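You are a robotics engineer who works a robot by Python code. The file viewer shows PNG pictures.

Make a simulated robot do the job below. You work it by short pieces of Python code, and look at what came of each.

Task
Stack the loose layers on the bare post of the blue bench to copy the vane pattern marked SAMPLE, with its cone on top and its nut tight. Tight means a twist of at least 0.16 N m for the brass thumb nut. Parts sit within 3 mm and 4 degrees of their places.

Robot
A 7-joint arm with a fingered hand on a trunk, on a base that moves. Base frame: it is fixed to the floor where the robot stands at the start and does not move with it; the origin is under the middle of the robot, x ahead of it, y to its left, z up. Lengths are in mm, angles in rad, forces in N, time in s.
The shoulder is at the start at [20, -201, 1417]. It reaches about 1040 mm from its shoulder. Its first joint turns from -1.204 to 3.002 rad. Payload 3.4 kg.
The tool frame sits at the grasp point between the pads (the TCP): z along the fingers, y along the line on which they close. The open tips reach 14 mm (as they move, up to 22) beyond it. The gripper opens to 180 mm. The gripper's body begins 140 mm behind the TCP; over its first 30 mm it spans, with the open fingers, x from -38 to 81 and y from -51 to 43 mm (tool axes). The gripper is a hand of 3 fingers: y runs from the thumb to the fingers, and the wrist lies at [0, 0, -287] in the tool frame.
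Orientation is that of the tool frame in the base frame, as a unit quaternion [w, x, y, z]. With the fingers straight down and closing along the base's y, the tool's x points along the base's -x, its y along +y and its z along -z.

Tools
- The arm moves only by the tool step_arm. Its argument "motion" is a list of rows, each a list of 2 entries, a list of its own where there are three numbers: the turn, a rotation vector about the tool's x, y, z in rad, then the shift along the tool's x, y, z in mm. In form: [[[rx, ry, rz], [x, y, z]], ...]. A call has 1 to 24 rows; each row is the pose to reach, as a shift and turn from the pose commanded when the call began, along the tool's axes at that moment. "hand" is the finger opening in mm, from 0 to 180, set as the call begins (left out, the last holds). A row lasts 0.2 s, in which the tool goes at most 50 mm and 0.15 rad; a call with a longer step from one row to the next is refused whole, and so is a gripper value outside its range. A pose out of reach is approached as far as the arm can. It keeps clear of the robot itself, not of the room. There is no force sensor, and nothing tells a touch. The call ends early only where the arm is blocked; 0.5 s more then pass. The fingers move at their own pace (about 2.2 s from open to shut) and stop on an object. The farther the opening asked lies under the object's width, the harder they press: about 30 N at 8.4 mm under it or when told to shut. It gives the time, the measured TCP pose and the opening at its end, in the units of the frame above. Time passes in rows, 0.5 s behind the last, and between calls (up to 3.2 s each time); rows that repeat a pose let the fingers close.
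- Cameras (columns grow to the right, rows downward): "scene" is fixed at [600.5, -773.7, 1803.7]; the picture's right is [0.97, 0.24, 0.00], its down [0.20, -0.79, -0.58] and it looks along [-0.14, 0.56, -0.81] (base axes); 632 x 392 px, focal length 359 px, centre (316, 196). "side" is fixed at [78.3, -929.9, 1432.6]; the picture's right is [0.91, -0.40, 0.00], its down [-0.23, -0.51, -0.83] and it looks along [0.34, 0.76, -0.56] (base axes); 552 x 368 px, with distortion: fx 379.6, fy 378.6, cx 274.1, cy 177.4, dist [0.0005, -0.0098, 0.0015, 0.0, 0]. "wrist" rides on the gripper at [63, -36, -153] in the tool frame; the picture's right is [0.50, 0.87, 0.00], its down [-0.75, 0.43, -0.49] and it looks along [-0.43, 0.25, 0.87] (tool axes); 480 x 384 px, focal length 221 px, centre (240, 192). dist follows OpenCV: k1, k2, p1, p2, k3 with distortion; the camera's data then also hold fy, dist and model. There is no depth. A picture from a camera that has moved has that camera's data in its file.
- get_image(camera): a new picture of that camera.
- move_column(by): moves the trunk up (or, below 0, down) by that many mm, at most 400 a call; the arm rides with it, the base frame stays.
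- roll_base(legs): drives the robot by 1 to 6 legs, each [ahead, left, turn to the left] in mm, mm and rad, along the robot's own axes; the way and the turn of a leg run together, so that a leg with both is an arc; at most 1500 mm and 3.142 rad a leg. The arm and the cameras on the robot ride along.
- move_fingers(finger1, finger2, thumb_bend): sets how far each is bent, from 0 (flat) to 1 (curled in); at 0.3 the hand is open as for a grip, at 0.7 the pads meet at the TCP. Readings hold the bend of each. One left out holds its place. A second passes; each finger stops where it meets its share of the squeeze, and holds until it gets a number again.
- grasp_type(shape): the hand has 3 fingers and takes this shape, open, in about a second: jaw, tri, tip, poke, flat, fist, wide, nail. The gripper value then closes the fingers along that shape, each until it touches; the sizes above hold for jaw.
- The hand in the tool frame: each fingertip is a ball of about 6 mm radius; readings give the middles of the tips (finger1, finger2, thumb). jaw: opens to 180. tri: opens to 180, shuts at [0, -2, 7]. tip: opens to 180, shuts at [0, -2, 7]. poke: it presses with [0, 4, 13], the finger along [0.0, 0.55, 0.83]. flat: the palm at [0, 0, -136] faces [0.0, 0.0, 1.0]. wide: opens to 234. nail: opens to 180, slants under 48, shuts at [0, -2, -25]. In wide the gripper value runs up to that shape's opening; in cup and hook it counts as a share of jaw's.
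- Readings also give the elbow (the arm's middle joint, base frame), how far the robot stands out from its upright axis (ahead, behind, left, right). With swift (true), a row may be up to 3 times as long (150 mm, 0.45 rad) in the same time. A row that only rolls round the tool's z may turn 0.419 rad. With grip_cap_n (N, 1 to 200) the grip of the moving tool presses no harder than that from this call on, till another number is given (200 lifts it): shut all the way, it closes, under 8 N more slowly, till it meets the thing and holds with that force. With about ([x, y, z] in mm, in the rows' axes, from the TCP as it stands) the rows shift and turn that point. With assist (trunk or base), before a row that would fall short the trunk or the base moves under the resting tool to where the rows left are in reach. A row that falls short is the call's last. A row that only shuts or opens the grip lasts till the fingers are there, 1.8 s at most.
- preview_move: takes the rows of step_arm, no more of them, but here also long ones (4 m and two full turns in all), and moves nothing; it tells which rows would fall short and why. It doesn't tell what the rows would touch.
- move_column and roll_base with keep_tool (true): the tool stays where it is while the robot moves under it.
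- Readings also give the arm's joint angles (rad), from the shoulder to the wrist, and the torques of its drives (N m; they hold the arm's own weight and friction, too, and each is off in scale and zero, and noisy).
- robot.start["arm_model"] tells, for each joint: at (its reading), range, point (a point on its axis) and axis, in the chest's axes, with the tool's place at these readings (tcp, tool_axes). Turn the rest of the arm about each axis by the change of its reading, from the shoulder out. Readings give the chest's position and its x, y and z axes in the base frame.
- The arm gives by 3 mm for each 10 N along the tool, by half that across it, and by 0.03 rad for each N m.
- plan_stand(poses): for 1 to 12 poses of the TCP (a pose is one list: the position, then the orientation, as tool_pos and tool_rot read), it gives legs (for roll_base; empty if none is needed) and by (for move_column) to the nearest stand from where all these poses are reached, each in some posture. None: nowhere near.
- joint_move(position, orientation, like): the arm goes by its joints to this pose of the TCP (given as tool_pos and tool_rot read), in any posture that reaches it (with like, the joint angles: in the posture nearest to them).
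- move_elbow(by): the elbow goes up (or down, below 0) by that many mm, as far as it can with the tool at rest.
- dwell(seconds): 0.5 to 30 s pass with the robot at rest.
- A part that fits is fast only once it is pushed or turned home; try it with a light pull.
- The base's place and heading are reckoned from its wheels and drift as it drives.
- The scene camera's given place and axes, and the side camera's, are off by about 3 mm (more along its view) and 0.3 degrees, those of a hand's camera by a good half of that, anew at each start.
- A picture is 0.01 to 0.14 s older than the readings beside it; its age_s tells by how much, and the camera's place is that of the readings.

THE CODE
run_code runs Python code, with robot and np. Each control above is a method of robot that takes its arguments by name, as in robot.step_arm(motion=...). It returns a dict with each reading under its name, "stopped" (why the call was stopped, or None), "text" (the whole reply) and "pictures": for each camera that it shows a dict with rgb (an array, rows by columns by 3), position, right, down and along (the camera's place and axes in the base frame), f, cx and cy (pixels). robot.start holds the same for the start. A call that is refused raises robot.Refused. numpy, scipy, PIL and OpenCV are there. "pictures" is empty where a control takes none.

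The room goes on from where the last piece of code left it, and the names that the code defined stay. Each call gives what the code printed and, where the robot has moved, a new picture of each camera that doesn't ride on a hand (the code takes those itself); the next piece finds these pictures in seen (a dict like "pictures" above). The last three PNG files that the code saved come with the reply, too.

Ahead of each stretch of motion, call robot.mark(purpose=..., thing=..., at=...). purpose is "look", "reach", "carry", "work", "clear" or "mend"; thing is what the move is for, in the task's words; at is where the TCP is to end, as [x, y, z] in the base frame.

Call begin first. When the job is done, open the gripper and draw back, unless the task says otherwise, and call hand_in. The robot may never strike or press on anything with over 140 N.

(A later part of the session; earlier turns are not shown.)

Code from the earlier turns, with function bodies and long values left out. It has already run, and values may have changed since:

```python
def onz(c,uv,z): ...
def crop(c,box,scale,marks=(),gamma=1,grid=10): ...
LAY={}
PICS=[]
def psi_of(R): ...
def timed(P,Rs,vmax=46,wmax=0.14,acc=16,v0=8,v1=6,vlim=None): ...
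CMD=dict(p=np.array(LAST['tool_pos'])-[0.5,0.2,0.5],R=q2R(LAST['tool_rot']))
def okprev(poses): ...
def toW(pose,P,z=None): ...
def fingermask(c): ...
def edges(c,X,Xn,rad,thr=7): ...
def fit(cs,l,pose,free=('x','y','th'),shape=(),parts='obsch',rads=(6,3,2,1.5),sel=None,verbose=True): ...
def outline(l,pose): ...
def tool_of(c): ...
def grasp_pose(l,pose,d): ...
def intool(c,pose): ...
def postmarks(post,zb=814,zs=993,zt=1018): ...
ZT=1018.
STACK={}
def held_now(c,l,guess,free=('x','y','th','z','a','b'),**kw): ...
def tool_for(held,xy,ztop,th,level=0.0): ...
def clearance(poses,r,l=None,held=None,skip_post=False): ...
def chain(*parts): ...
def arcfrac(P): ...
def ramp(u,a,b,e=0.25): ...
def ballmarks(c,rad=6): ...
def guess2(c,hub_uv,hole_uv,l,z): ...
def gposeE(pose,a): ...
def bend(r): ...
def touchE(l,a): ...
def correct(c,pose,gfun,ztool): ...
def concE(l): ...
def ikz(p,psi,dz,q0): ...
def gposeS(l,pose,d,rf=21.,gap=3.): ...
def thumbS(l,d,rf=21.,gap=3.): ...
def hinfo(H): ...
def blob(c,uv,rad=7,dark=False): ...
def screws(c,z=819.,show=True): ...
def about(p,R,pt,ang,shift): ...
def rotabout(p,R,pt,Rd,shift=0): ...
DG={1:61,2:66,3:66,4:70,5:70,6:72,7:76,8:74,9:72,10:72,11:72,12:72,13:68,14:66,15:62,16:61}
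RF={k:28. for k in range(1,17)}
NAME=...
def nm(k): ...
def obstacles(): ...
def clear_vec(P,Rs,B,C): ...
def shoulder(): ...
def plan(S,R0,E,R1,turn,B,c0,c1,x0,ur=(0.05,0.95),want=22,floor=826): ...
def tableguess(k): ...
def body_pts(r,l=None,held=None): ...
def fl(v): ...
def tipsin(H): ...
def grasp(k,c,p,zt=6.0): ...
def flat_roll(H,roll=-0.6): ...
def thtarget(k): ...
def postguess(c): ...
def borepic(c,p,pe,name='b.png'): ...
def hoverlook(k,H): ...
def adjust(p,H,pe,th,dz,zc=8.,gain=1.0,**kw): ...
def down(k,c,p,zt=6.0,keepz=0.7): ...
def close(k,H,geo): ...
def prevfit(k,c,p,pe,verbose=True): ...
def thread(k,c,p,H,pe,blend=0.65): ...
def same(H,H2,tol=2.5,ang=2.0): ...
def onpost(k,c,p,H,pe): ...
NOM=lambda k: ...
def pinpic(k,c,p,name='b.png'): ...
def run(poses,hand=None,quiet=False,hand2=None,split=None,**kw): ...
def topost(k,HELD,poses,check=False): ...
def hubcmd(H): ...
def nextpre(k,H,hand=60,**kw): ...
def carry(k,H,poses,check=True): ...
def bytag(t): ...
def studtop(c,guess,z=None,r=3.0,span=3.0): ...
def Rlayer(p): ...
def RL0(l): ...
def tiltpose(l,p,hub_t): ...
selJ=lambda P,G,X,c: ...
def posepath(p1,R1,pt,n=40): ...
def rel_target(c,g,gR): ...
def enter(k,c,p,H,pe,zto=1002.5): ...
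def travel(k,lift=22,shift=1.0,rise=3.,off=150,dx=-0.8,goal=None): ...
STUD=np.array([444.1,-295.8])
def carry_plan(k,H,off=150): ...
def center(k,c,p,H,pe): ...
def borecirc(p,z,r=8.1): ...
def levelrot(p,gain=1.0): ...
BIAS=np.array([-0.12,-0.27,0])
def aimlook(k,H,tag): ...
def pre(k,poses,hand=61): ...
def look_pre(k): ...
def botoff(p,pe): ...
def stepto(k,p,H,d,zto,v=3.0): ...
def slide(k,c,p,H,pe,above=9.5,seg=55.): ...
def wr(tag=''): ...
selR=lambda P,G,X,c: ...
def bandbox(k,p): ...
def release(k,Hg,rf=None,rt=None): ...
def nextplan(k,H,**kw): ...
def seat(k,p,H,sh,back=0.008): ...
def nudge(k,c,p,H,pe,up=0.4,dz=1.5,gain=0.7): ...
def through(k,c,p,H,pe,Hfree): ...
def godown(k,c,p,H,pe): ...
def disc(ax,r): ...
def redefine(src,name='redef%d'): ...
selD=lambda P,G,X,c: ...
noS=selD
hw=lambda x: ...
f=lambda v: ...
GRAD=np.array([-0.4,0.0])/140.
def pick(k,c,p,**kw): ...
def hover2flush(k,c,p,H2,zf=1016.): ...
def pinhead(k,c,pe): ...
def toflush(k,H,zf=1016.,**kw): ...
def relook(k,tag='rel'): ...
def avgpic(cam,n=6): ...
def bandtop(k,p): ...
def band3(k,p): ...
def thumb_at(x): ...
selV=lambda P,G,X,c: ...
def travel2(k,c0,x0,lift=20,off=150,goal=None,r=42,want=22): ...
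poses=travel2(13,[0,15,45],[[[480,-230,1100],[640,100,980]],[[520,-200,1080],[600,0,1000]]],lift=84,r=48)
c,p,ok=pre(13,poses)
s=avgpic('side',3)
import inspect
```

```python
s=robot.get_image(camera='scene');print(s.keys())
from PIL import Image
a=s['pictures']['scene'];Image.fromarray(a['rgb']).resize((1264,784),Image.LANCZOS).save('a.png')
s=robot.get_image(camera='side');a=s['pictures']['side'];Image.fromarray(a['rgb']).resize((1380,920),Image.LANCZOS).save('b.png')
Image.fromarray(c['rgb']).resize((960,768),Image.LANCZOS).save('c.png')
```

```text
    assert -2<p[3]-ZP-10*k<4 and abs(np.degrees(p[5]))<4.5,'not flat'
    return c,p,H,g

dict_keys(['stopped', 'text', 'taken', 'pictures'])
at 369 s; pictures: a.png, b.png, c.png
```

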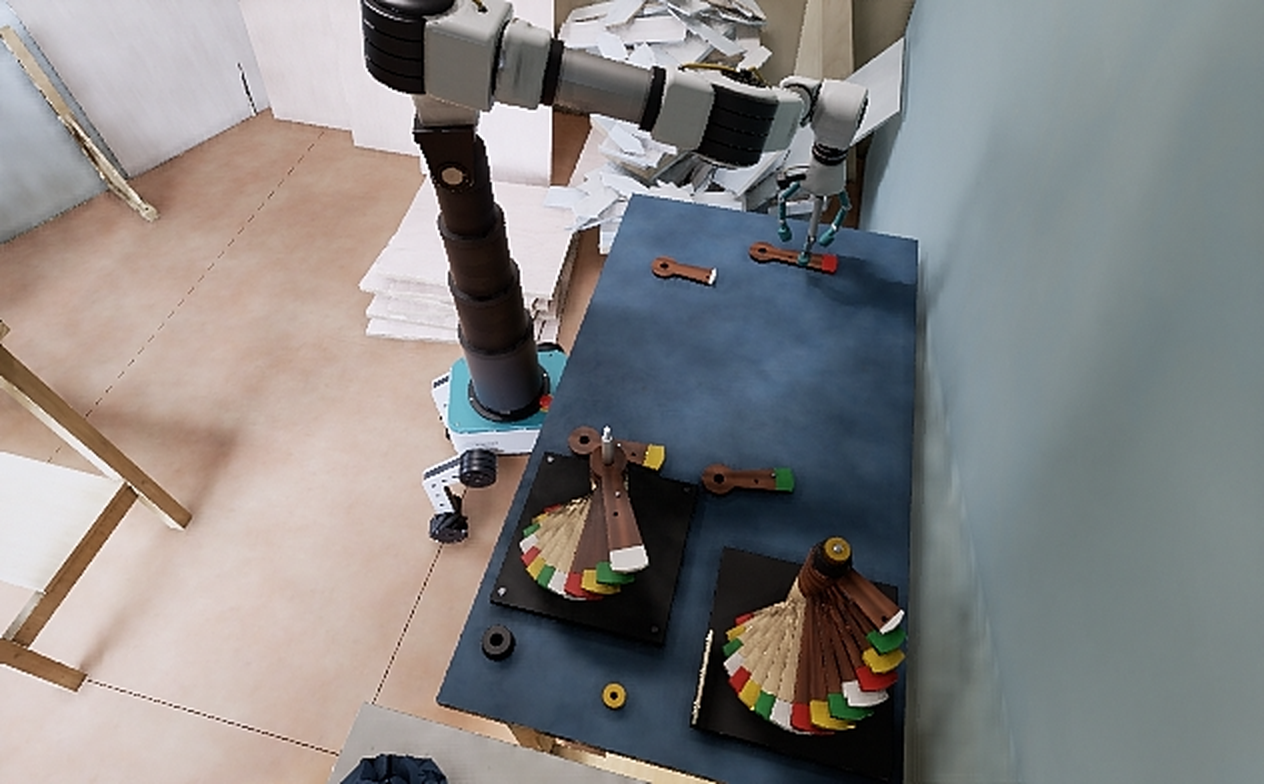

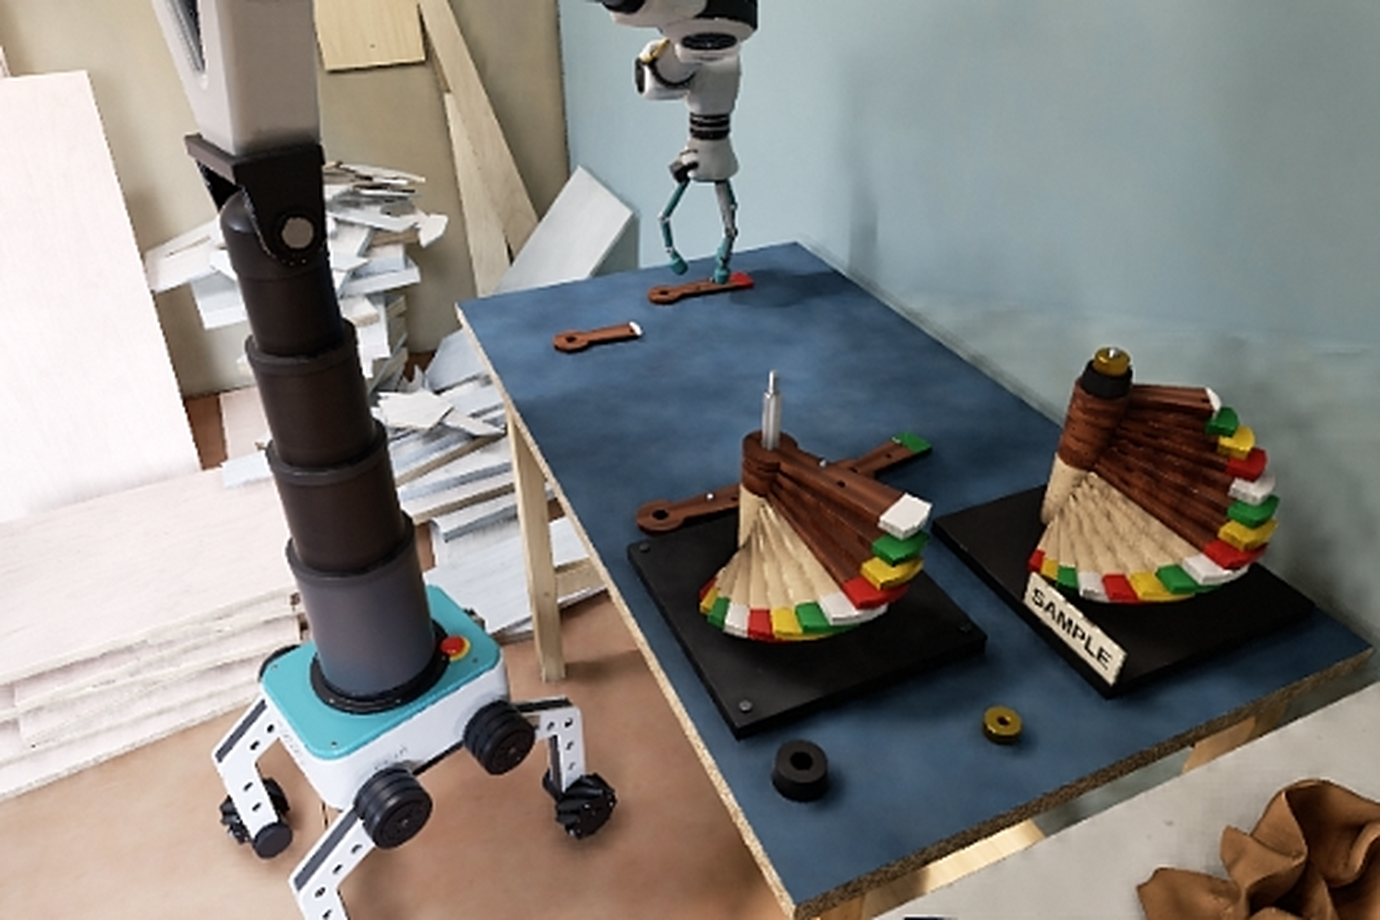

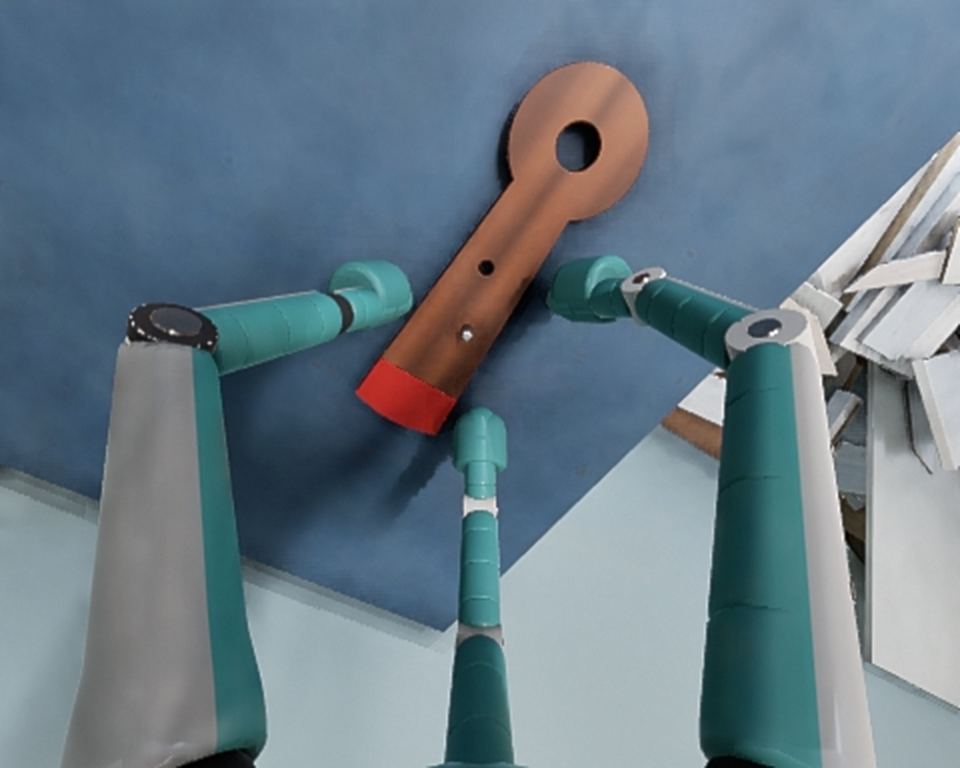

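```python
sd=avgpic('side',8);sc=avgpic('scene',8)
crop(sd,(270,140,390,265),8,[],gamma=0.7).save('a.png')
crop(sd,(400,130,520,255),8,[],gamma=0.7).save('b.png')
crop(sc,(250,205,340,310),9,[],gamma=0.7).save('c.png')
```

```text
at 369 s; pictures: a.png, b.png, c.png
```

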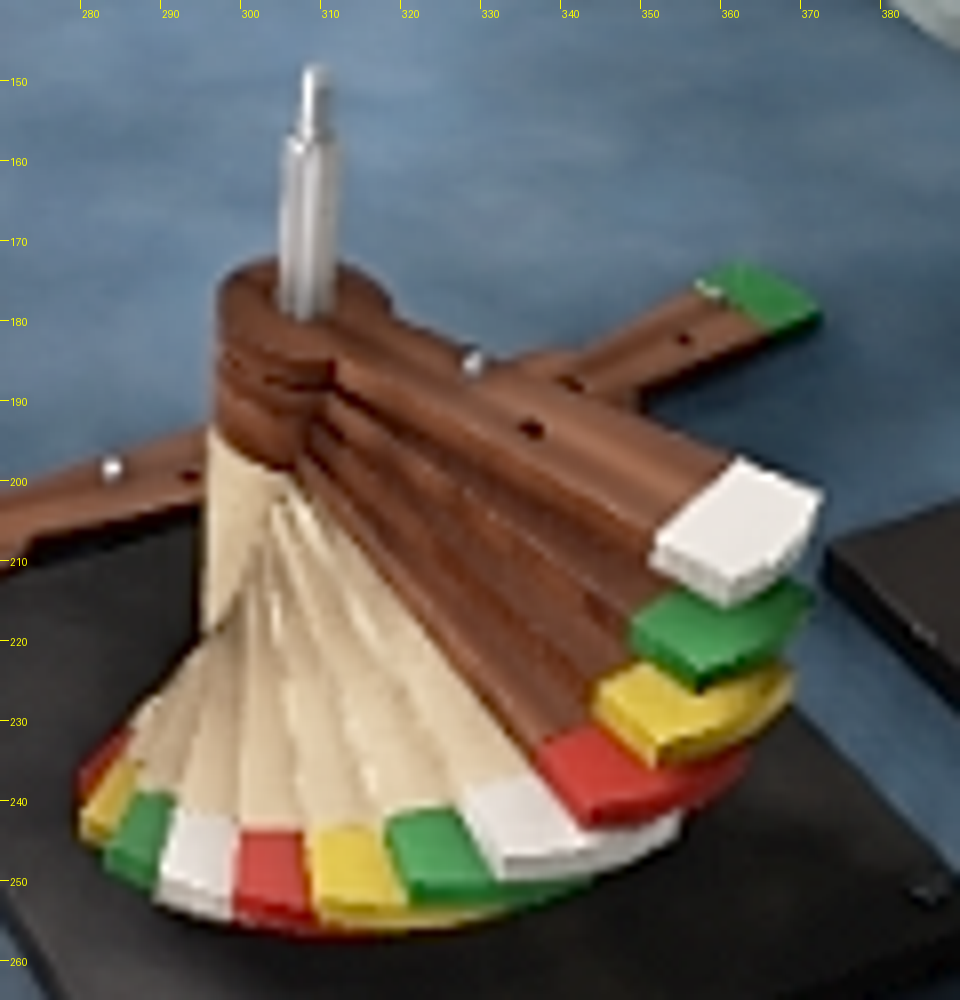

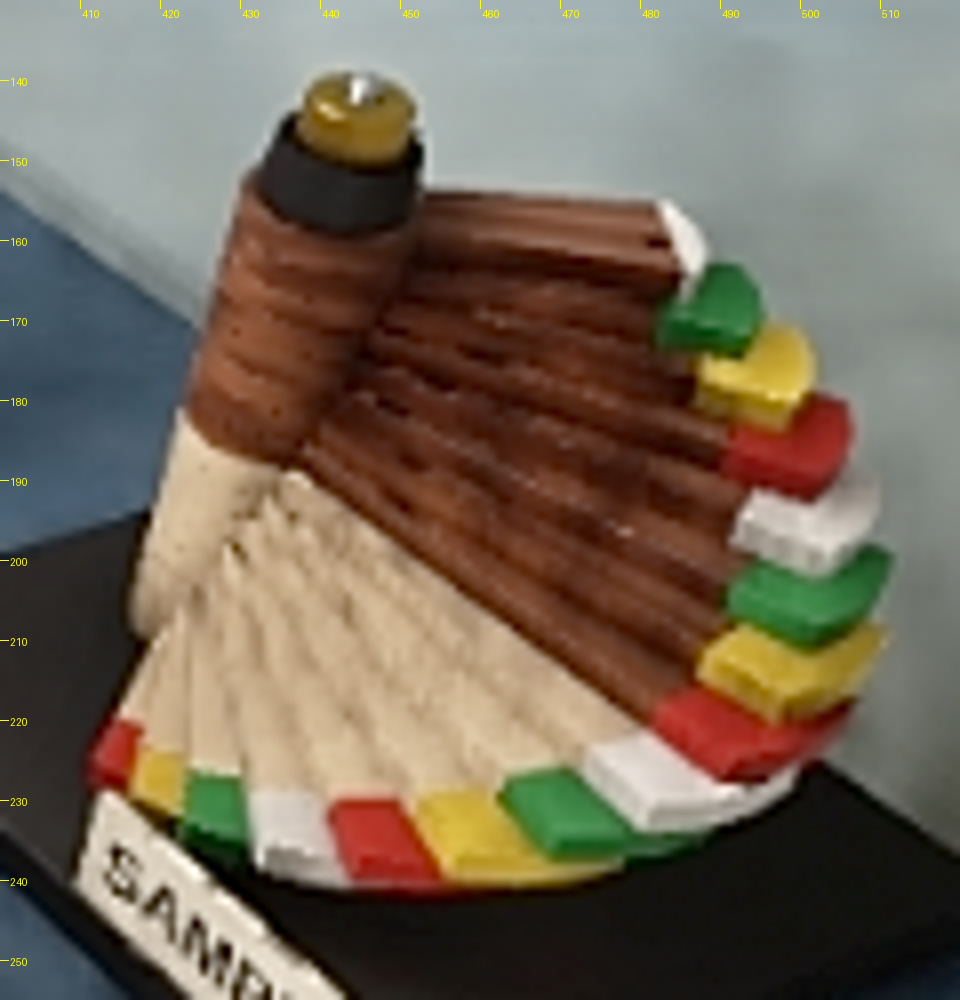

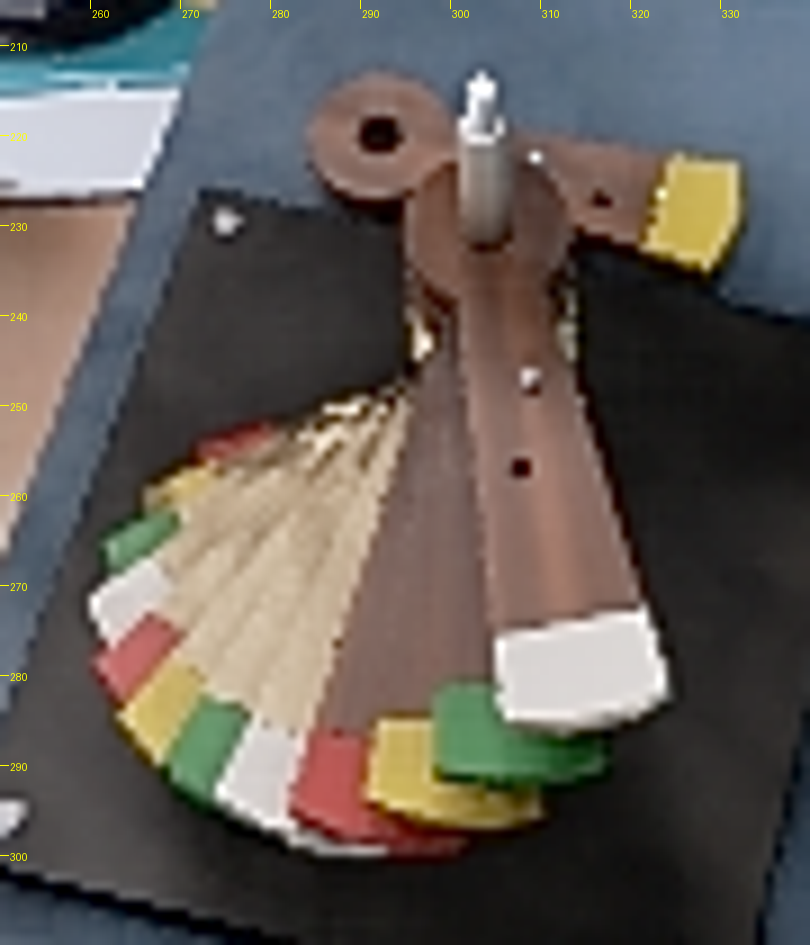

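```python
src=inspect.getsource(seat)
src=src.replace("pitch=0.85*prev[5];","pitch=0.85*prev[5];roll=rg*prev[4];axx=Rz(p[2])@[1,0,0];").replace("def seat(k,p,H,sh,back=0.012):","def seat(k,p,H,sh,back=0.012,rg=0.7):")
src=src.replace("Rot.from_rotvec(ax*(pitch-p[5])*x/dz)","Rot.from_rotvec((ax*(pitch-p[5])+axx*(roll-p[4]))*min(1,1.25*x/dz))")
src=src.replace("    run(timed(","    print('roll %.2f -> %.2f'%tuple(np.degrees([p[4],roll])))\n    run(timed(")
redefine(src)
src=inspect.getsource(release).replace("STACK[k][4]=0;","").replace("hw[2]-1,0,STACK[k-1][5]","hw[2]-1,STACK[k-1][4],STACK[k-1][5]")
redefine(src)
HELD=pick(13,c,p,zt=6.6)
c,p,H,pe=toflush(13,HELD)
crop(c,(110,20,370,290),3,outline(LAY[13],p)+outline(LAY[12],STACK[12])[:1]).save('a.png')
```

```text
free 7.173689024878776
fit xy [593.71 313.54] th -0.61 z 807.58 tilt [0. 0.] n 179 inl 0.98 bias -0.39 {} {'h': -0.2, 'c': -0.13, 'b': 0.2, 's': -0.06, 'o': 0.09, 'S': -0.04}
low hub [72.35 -1.62  6.64] yaw 4.51 pitch(hub low+) 0.09 roll -0.01 [[38.3, 22.8, -0.0], [102.9, 27.7, -1.2], [75.4, -29.1, -0.5]] err [ 1.73  1.08 -3.72] -> [ 0.46 -0.9  -3.41]
t 372.2 pos [666.4 320.9 815.5] err [ 1.07 -0.08 -2.01] psi -176.1 roterr(deg) [-0.01  0.23  0.06] w 38.6
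   tips [[31.7, 23.6, 7.3], [-31.9, 24.8, 6.7], [-0.4, -19.6, 8.2]] q [1.314, 0.213, -1.92, 1.218, 1.456, -1.112, -0.23] tq [24.95, -0.01, 8.02, 0.22, -0.74, 0.25, 0.05]
fit xy [593.22 322.4 ] th 0.09 z 807.74 tilt [0.34 0.16] n 162 inl 0.94 bias -0.44 {} {'h': -0.26, 'c': -0.13, 'b': 0.05, 's': -0.04, 'o': 0.04, 'S': -0.02}
grip hub [72.34  7.08  6.76] yaw 3.77 pitch(hub low+) -0.06 roll -0.35 [[39.5, 19.2, -0.6], [102.9, 24.5, 0.0], [74.3, -21.8, -1.2]]
fit xy [594.84 324.35] th -0.13 z 829.00 tilt [-0.72 -0.04] n 109 inl 0.94 bias -0.41 {} {'h': -0.27, 'c': 0.01, 'b': 0.06, 'o': -0.1, 's': 0.06}
lift hub [72.37  7.97  7.15] yaw 4.01 pitch(hub low+) 0.24 roll 0.73 [[39.6, 18.9, 1.0], [103.4, 24.6, -0.6], [73.5, -21.2, -0.4]] elbow [517.9, 19.7, 1279.6]
turn -58.25249597962698
len 753 pen 0.0 minclear 18.5 zmax 1057
20
elbow [113.3, -426.7, 1333.7] q [1.789, 2.089, -1.806, 2.217, 1.45, -1.588, -0.155]
hover hub [71.74  7.85  6.88] yaw 3.63 pitch(hub low+) -0.20 roll 1.04 tilt [-0.6   0.21] err [-0.81 -0.45  0.15] hub->stud [0.38 1.45] z 1040.2
adjust [0.01 1.25] -0.51 -24.2
flush hub [71.88  8.    7.16] yaw 3.90 pitch(hub low+) 0.64 roll 1.16 z 1015.0 tilt [-0.75 -0.6 ] r 2.67 bot->stud [ 0.66 -0.07] e [-0.92  0.03] hubcmd [ 444.72 -295.24]
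code131:12: RuntimeWarning: invalid value encountered in divide
  w=np.clip(w-0.25*w.max(),0,None);Y,X=np.mgrid[y0:y0+11,x0:x0+11]+0.5;b=np.array([(w*X).sum(),(w*Y).sum()])/w.sum()
pin of 12 px [nan nan] guess [248.3  132.22] r nan heading nan stored -65.25
Traceback (most recent call last):
  File "code150", line 9, in <module>
    c,p,H,pe=toflush(13,HELD)
             ~~~~~~~^^^^^^^^^
  File "code132", line 9, in toflush
    assert abs(wrap(th-STACK[k-1][2]))<0.03,'prev moved'
           ^^^^^^^^^^^^^^^^^^^^^^^^^^^^^^^^
AssertionError: prev moved
at 380 s; pictures: scene, side, a.png, c.png, b.png
```

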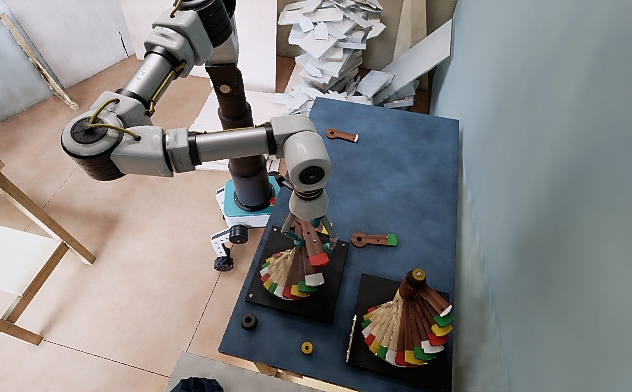

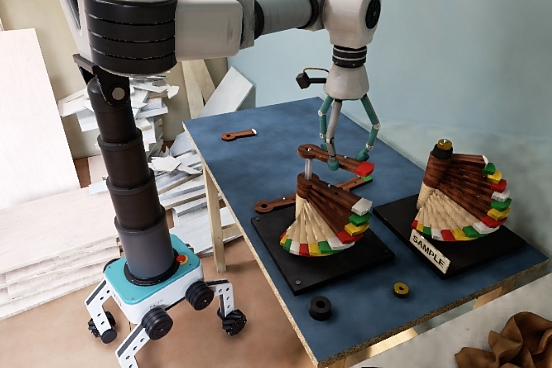

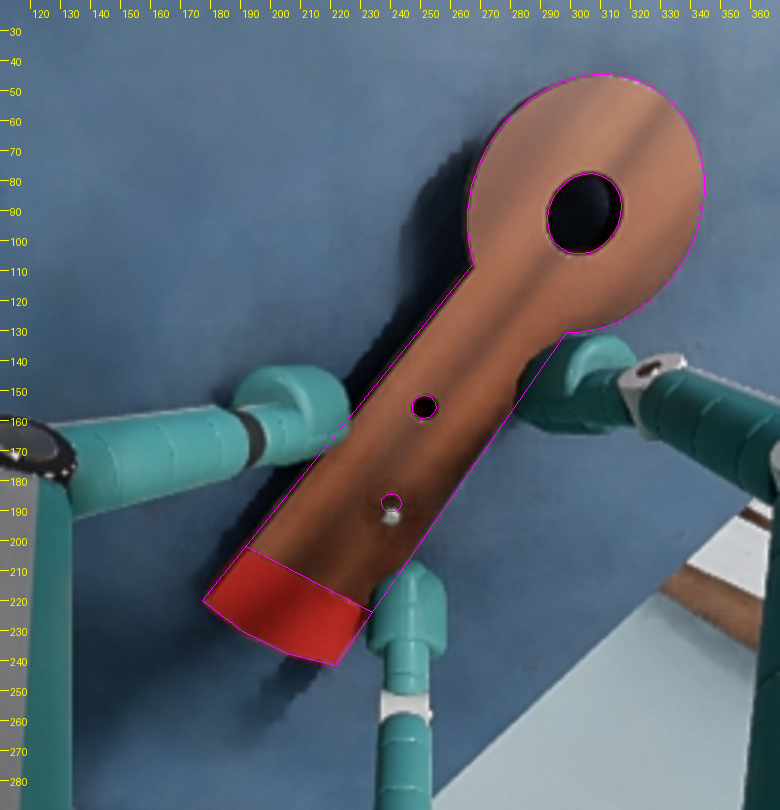

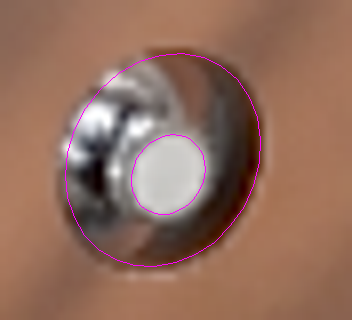

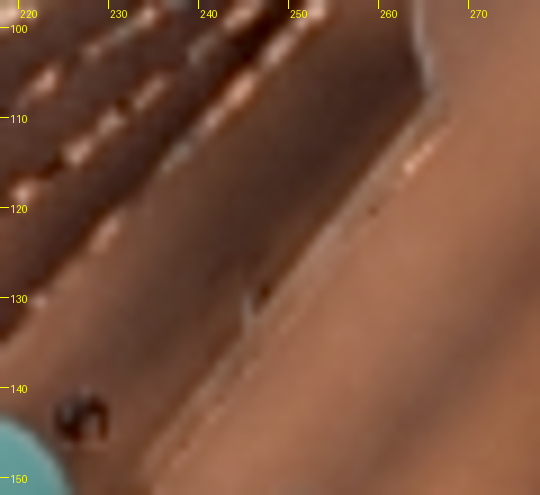

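```python
c=PICS[-1] if isinstance(PICS[-1],dict) and 'rgb' in PICS[-1] else bytag('flush13')
c=bytag('flush13')
p,H,_=held_now(c,LAY[13],HELD,sel=noS,verbose=False);print(hinfo(H),p)
ps,rr,ref=studtop(c,STUD,span=3.0);pe=ps-(CMD['R']@BIAS)[:2];print(pe)
q=STACK[12].copy();q[:2]=pe
crop(c,(130,40,330,240),5,outline(LAY[12],q),gamma=0.7).save('a.png')
crop(c,(215,132,239,156),24,outline(LAY[12],q),gamma=0.6,grid=5).save('b.png')
```

```text
hub [71.88  8.    7.16] yaw 3.90 pitch(hub low+) 0.64 roll 1.16 [ 444.82 -294.11   -1.02 1015.03   -0.01   -0.01]
[ 445.43 -294.34]
at 380 s; pictures: a.png, b.png
```

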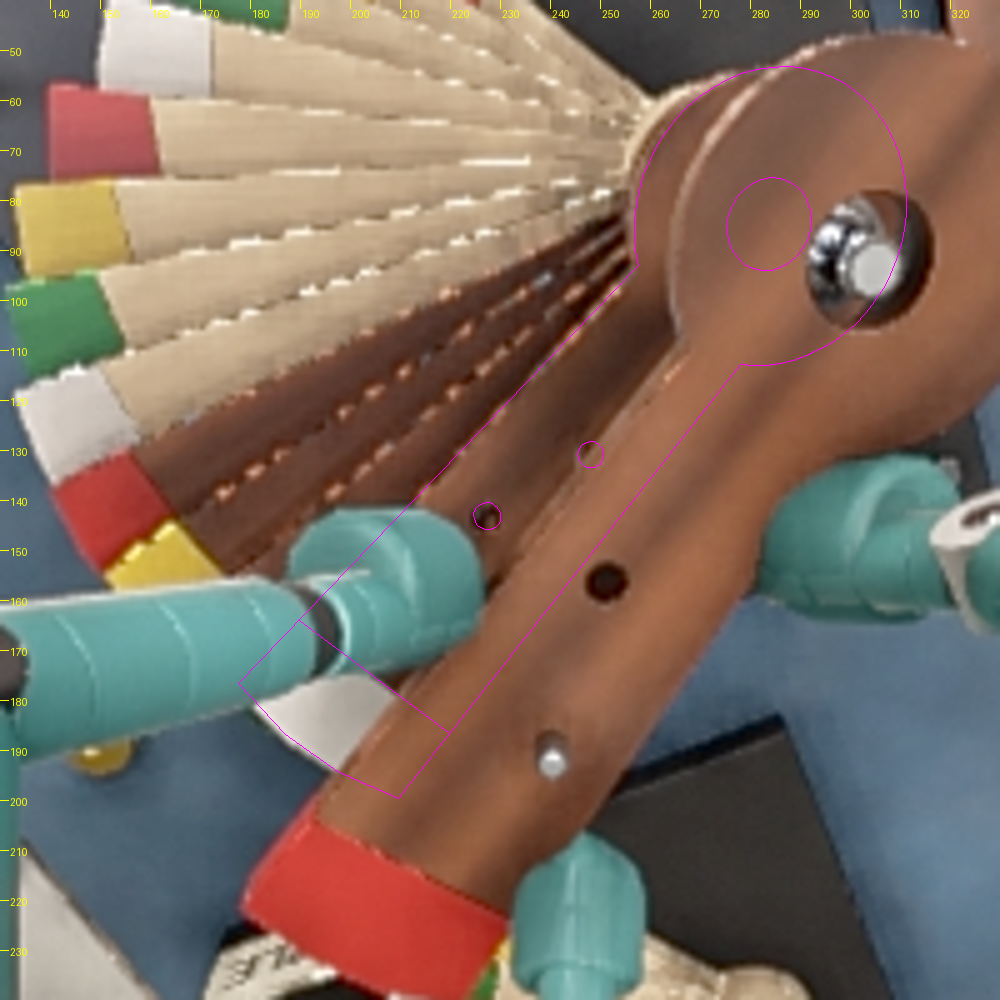

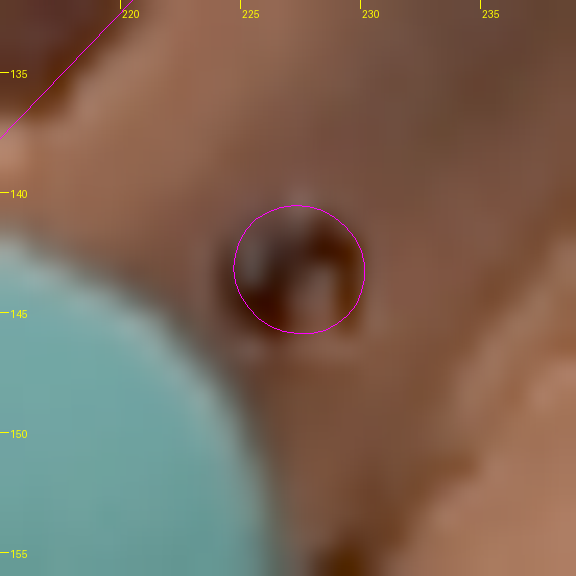

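```python
STACK[12][2]=np.radians(-65.4)
src=inspect.getsource(toflush)
src=src[:src.index("    th=pinhead")]+"""    q=STACK[k-1].copy();q[:2]=pe
    crop(c,(130,40,330,240),5,outline(LAY[k-1],q),gamma=0.7).save('a.png')
    return c,p,H3,pe
"""
redefine(src)
c,p,H,sh=godown(13,c,p,H,pe)
crop(c,(110,20,370,290),3,outline(LAY[13],p)+outline(LAY[12],STACK[12])[:1]).save('a.png');pinpic(13,c,p)
```

```text
cent hub [71.79  7.64  6.95] yaw 3.60 pitch(hub low+) 0.14 roll -0.83 z 1008.5 tilt [ 1.35 -0.11] r 2.89 bot->stud [-0.51 -0.27] e [-0.21  0.29] hubcmd [ 444.9  -295.57]
probe hub [71.82  7.54  6.44] yaw 3.58 pitch(hub low+) 0.22 roll -0.05 z 1000.9 tilt [ 0.48 -0.19] r 3.03 bot->stud [-0.31  0.59] e [-0.01 -0.35] hubcmd [ 444.53 -295.75]
slide z 979.9 hub [71.62  7.46  6.68] yaw 3.57 pitch(hub low+) -0.28 roll 0.11 D [-0.2  -0.08  0.24] tilt [0.39 0.28] hubcmd [ 444.37 -295.67] dth -0.18
slide z 958.1 hub [71.72  7.62  6.74] yaw 3.48 pitch(hub low+) -0.27 roll 1.05 D [0.1  0.16 0.06] tilt [-0.6   0.35] hubcmd [ 444.45 -295.75] dth 0.01
at 384 s; pictures: scene, side, c.png, a.png, b.png
```

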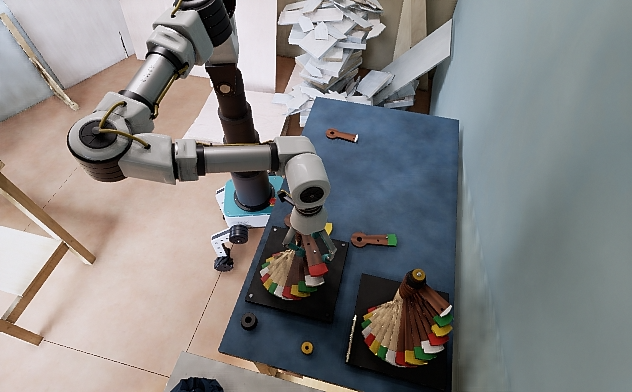

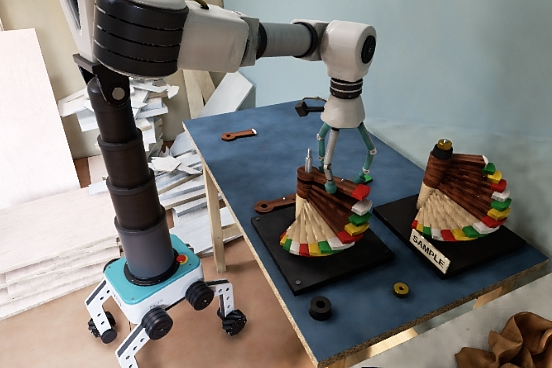

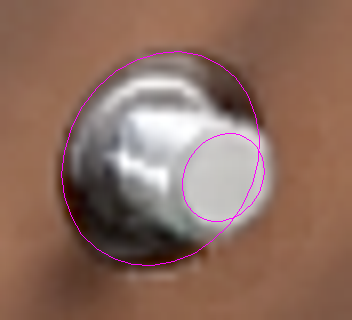

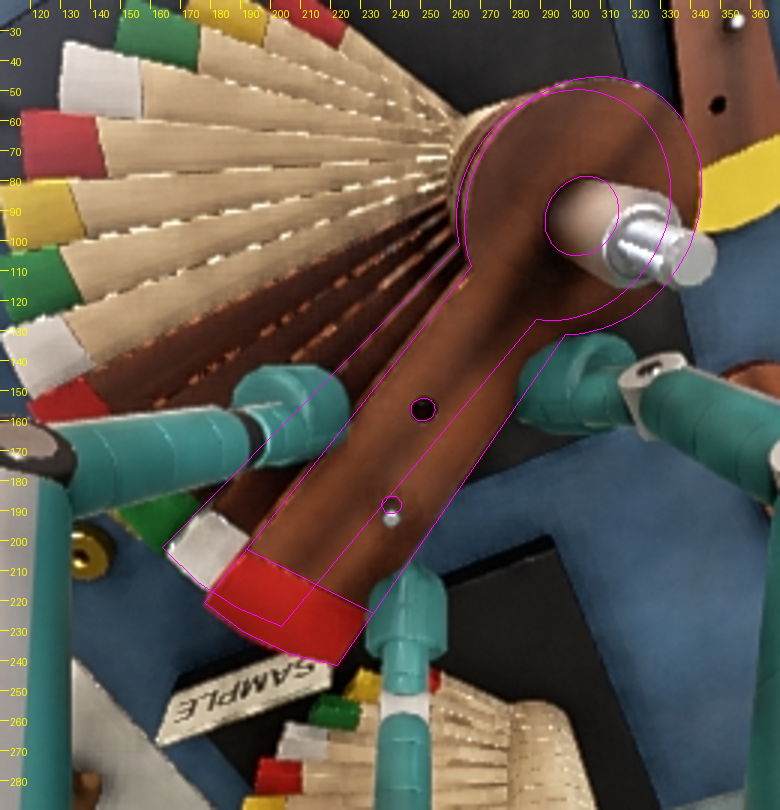

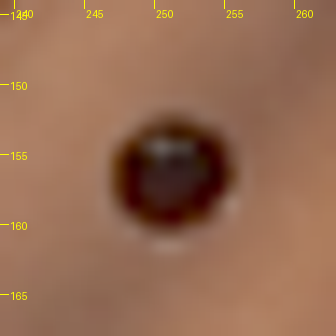

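```python
c,p,H=seat(13,p,H,sh,back=0.012)
```

```text
seat dz 10.2 extra 0.2 th -58.59 -> -58.57 -> -59.00 pitch 0.35 -> 2.04
roll -0.60 -> 1.96
seat hub [71.76  7.36  5.09] yaw 2.91 pitch(hub low+) -0.85 roll 1.41 D [ 0.04 -0.26 -1.65] tilt [1.75 2.74] z-want 2.58 nom-th -0.50 [[32.9, 23.9, 6.6], [-31.6, 26.6, 8.0], [-0.2, -18.3, 6.9]]
at 385 s; pictures: scene, side, b.png, a.png
```

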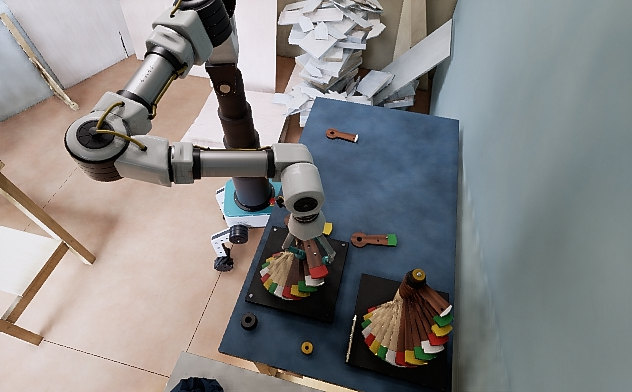

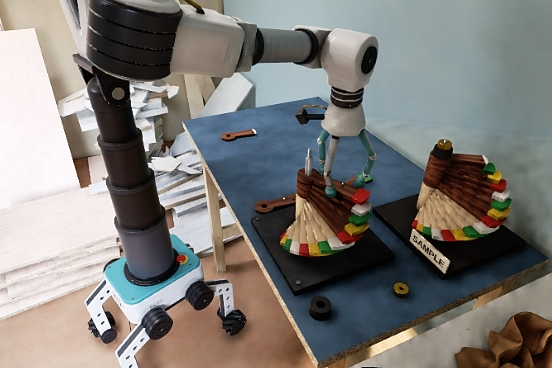

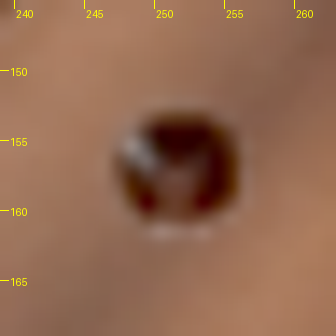

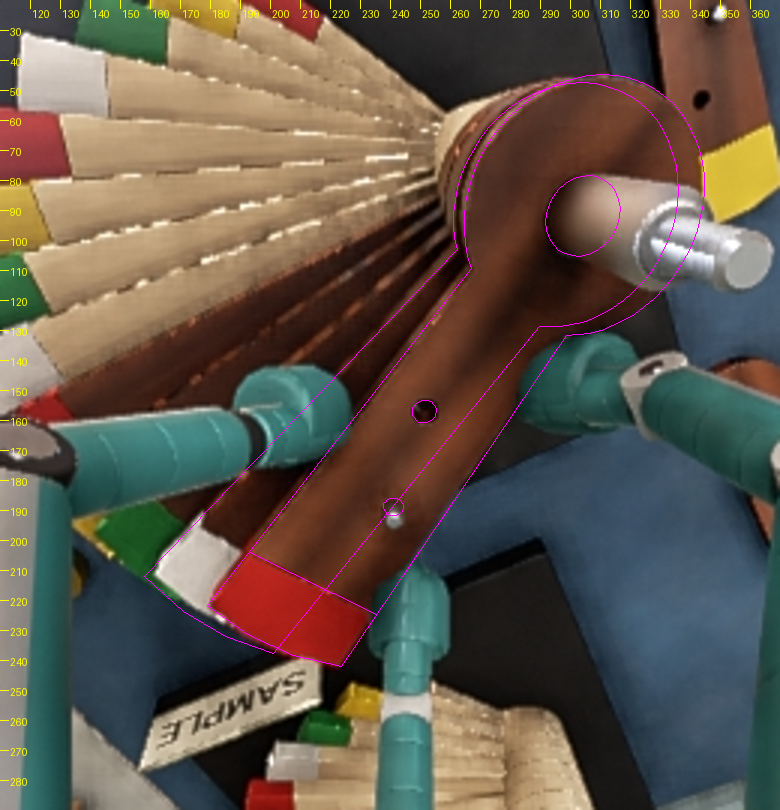

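```python
print([x.get('tag') for x in PICS][-40:])
c1=bytag('hover13');Image.fromarray(c1['rgb']).resize((1200,960),Image.LANCZOS).save('a.png')
crop(c,(280,0,480,200),5,outline(LAY[14],tableguess(14)),gamma=0.7).save('b.png')
crop(sc,(260,195,360,265),10,outline(LAY[14],tableguess(14)),gamma=0.7).save('c.png')
```

```text
['lift11', 'hover11', 'flush11', 'cent11', 'probe11', 'nudge11', 'slide11_0', 'slide11_1', 'slide11_2', 'seat11', 'rel11', 'pre12', 'low12', 'grip12', 'lift12', 'hover12', 'flush12', 'cent12', 'probe12', 'nudge12', 'slide12_0', 'slide12_1', 'seat12', 'seat12b', 'rel12', 'rel12b', 'relc12', 'press12', 'press12b', 'pre13', 'low13', 'grip13', 'lift13', 'hover13', 'flush13', 'cent13', 'probe13', 'slide13_0', 'slide13_1', 'seat13']
at 385 s; pictures: a.png, b.png, c.png
```

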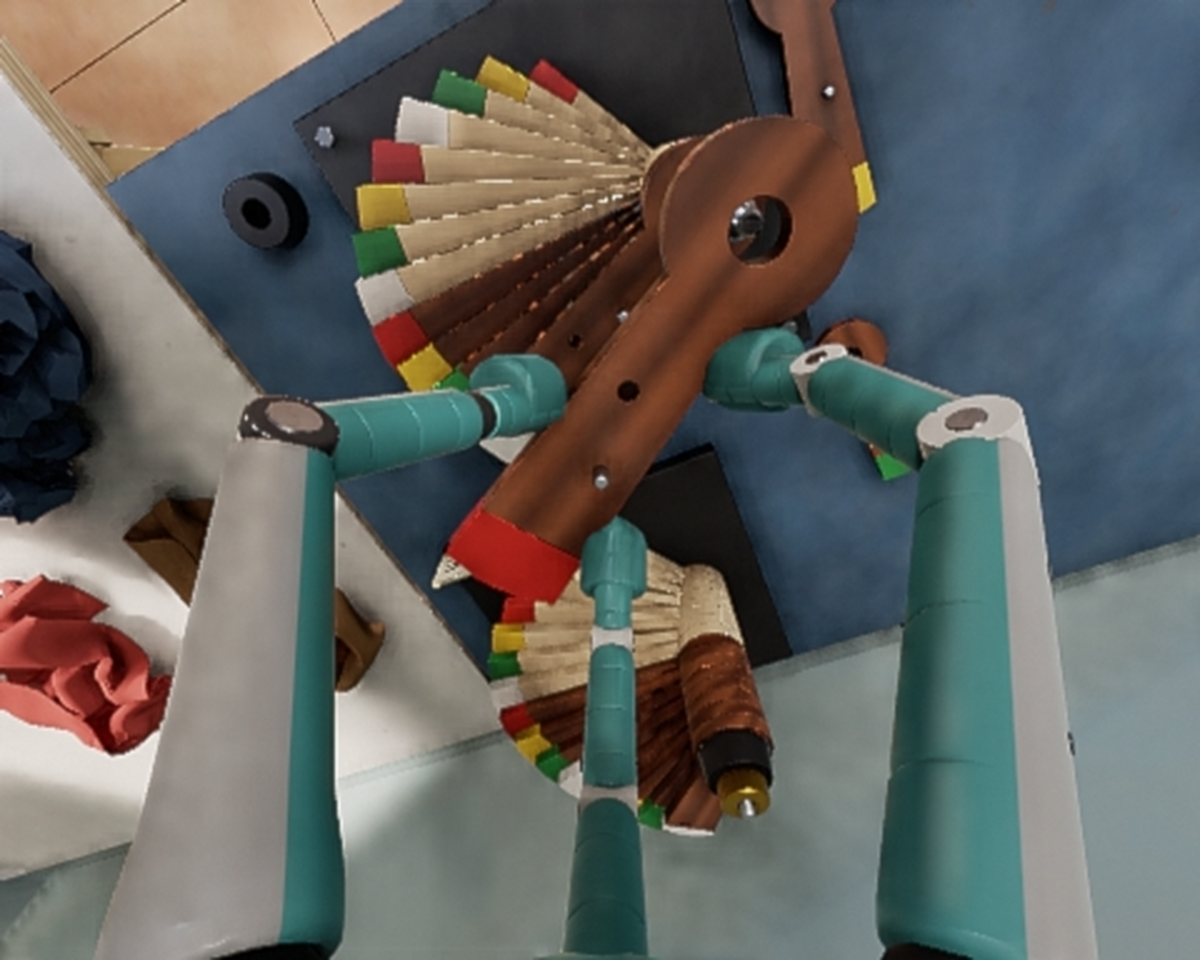

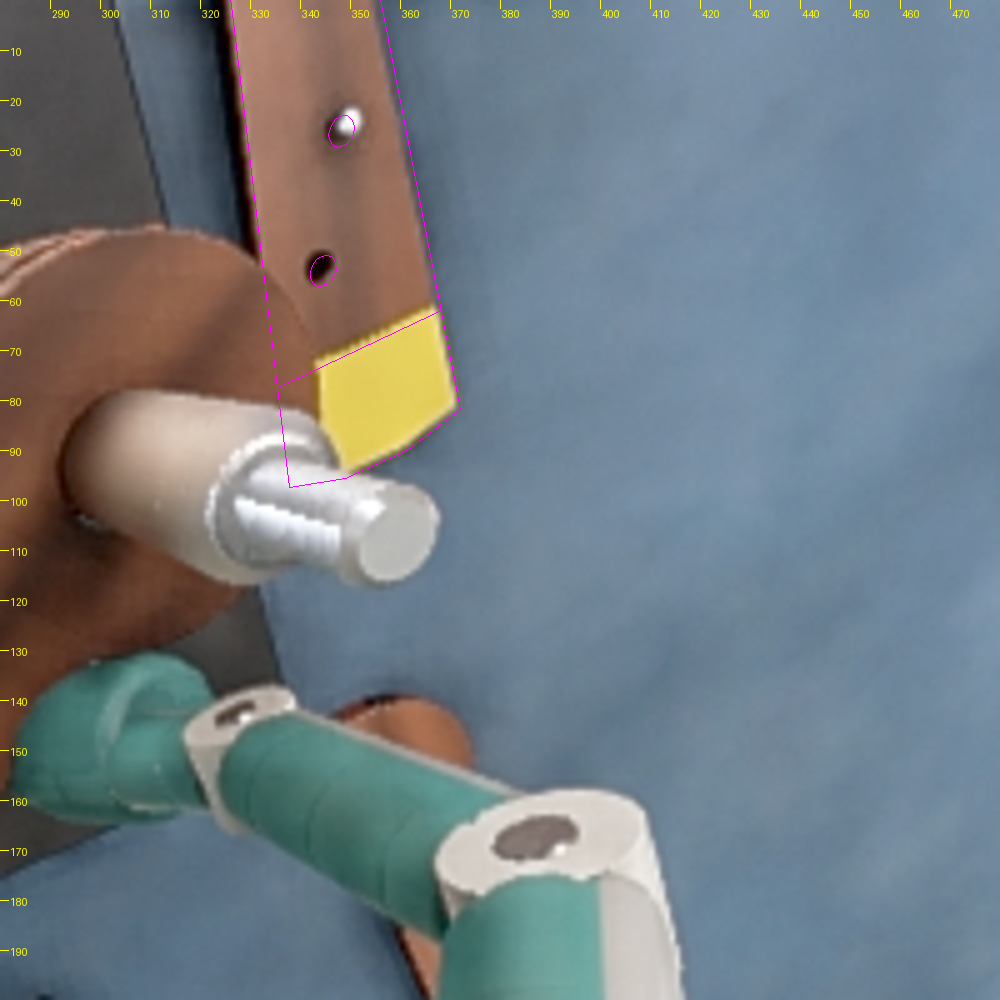

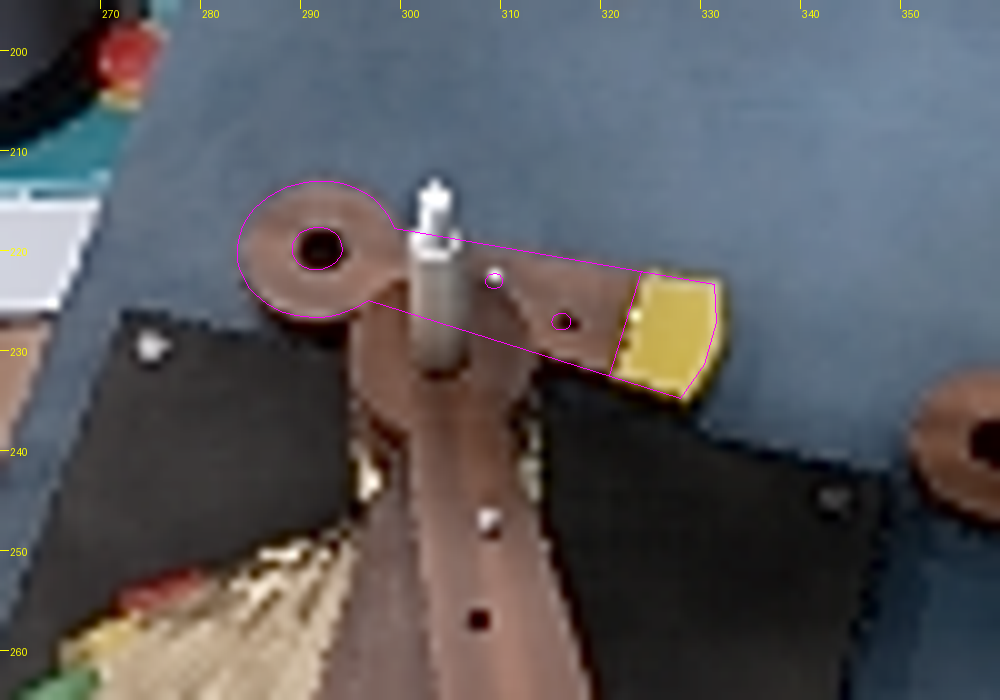

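```python
for z in (811,817.5):
    print(z,[np.round(onz(c,u,z)[:2],1).tolist() for u in [(303,0),(313.5,45),(331.5,118),(336.5,138)]])
    print('  hover',[np.round(onz(c1,np.array(u)/2.5,z)[:2],1).tolist() for u in [(727,0),(753,113),(812,335),(294,125)]])
print('left edge 14',[np.round(onz(c,u,808.5)[:2],1).tolist() for u in [(326.3,0),(329,26),(332,52)]])
g,gR=gposeS(LAY[14],tableguess(14),DG[14],RF[14]);g[2]=815.2;print(g,np.degrees(psi_of(gR)))
for r in (37,33):
    B=body_pts(r);X=g+B[:,:3]@gR.T
    print(r,[np.round(np.r_[x,b[3],x[1]-b[3]],0).tolist() for x,b in zip(X[12:18],B[12:18])])
print(np.round(X[18:23]),B[18:23,3])
# thumb outline in a wrist picture
c2=bytag('low13');crop(c2,(110,110,260,220),7,[],gamma=0.8).save('a.png')
sd2=seen['side'];crop(sd2,(295,90,385,200),9,[],gamma=0.7).save('b.png')
crop(sd,(245,30,315,125),10,[],gamma=0.7).save('c.png')
```

```text
811 [[391.3, -233.0], [434.3, -233.9], [523.3, -234.6], [553.2, -234.8]]
  hover [[370.2, -233.6], [425.6, -235.3], [569.7, -234.7], [319.5, -485.2]]
817.5 [[391.7, -235.3], [433.7, -236.2], [520.8, -236.9], [550.0, -237.0]]
  hover [[370.9, -235.2], [425.4, -236.9], [567.1, -236.3], [321.0, -482.6]]
left edge 14 [[401.7, -209.4], [424.9, -212.3], [450.6, -215.1]]
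[ 448.28 -188.65  815.2 ] -177.4132610676596
37 [[450.0, -226.0, 808.0, 7.0, -233.0], [450.0, -235.0, 825.0, 9.0, -244.0], [451.0, -243.0, 845.0, 8.0, -251.0], [451.0, -253.0, 880.0, 9.0, -262.0], [451.0, -238.0, 915.0, 9.0, -247.0], [450.0, -224.0, 950.0, 12.0, -236.0]]
33 [[450.0, -222.0, 808.0, 7.0, -229.0], [450.0, -231.0, 825.0, 9.0, -240.0], [451.0, -239.0, 845.0, 8.0, -247.0], [451.0, -251.0, 880.0, 9.0, -260.0], [450.0, -237.0, 915.0, 9.0, -246.0], [450.0, -224.0, 950.0, 12.0, -236.0]]
[[ 448. -189.  975.]
 [ 448. -189. 1015.]
 [ 448. -189. 1055.]
 [ 384. -230.  973.]
 [ 402. -219.  990.]] [40. 42. 48. 13. 10.]
at 385 s; pictures: a.png, b.png, c.png
```

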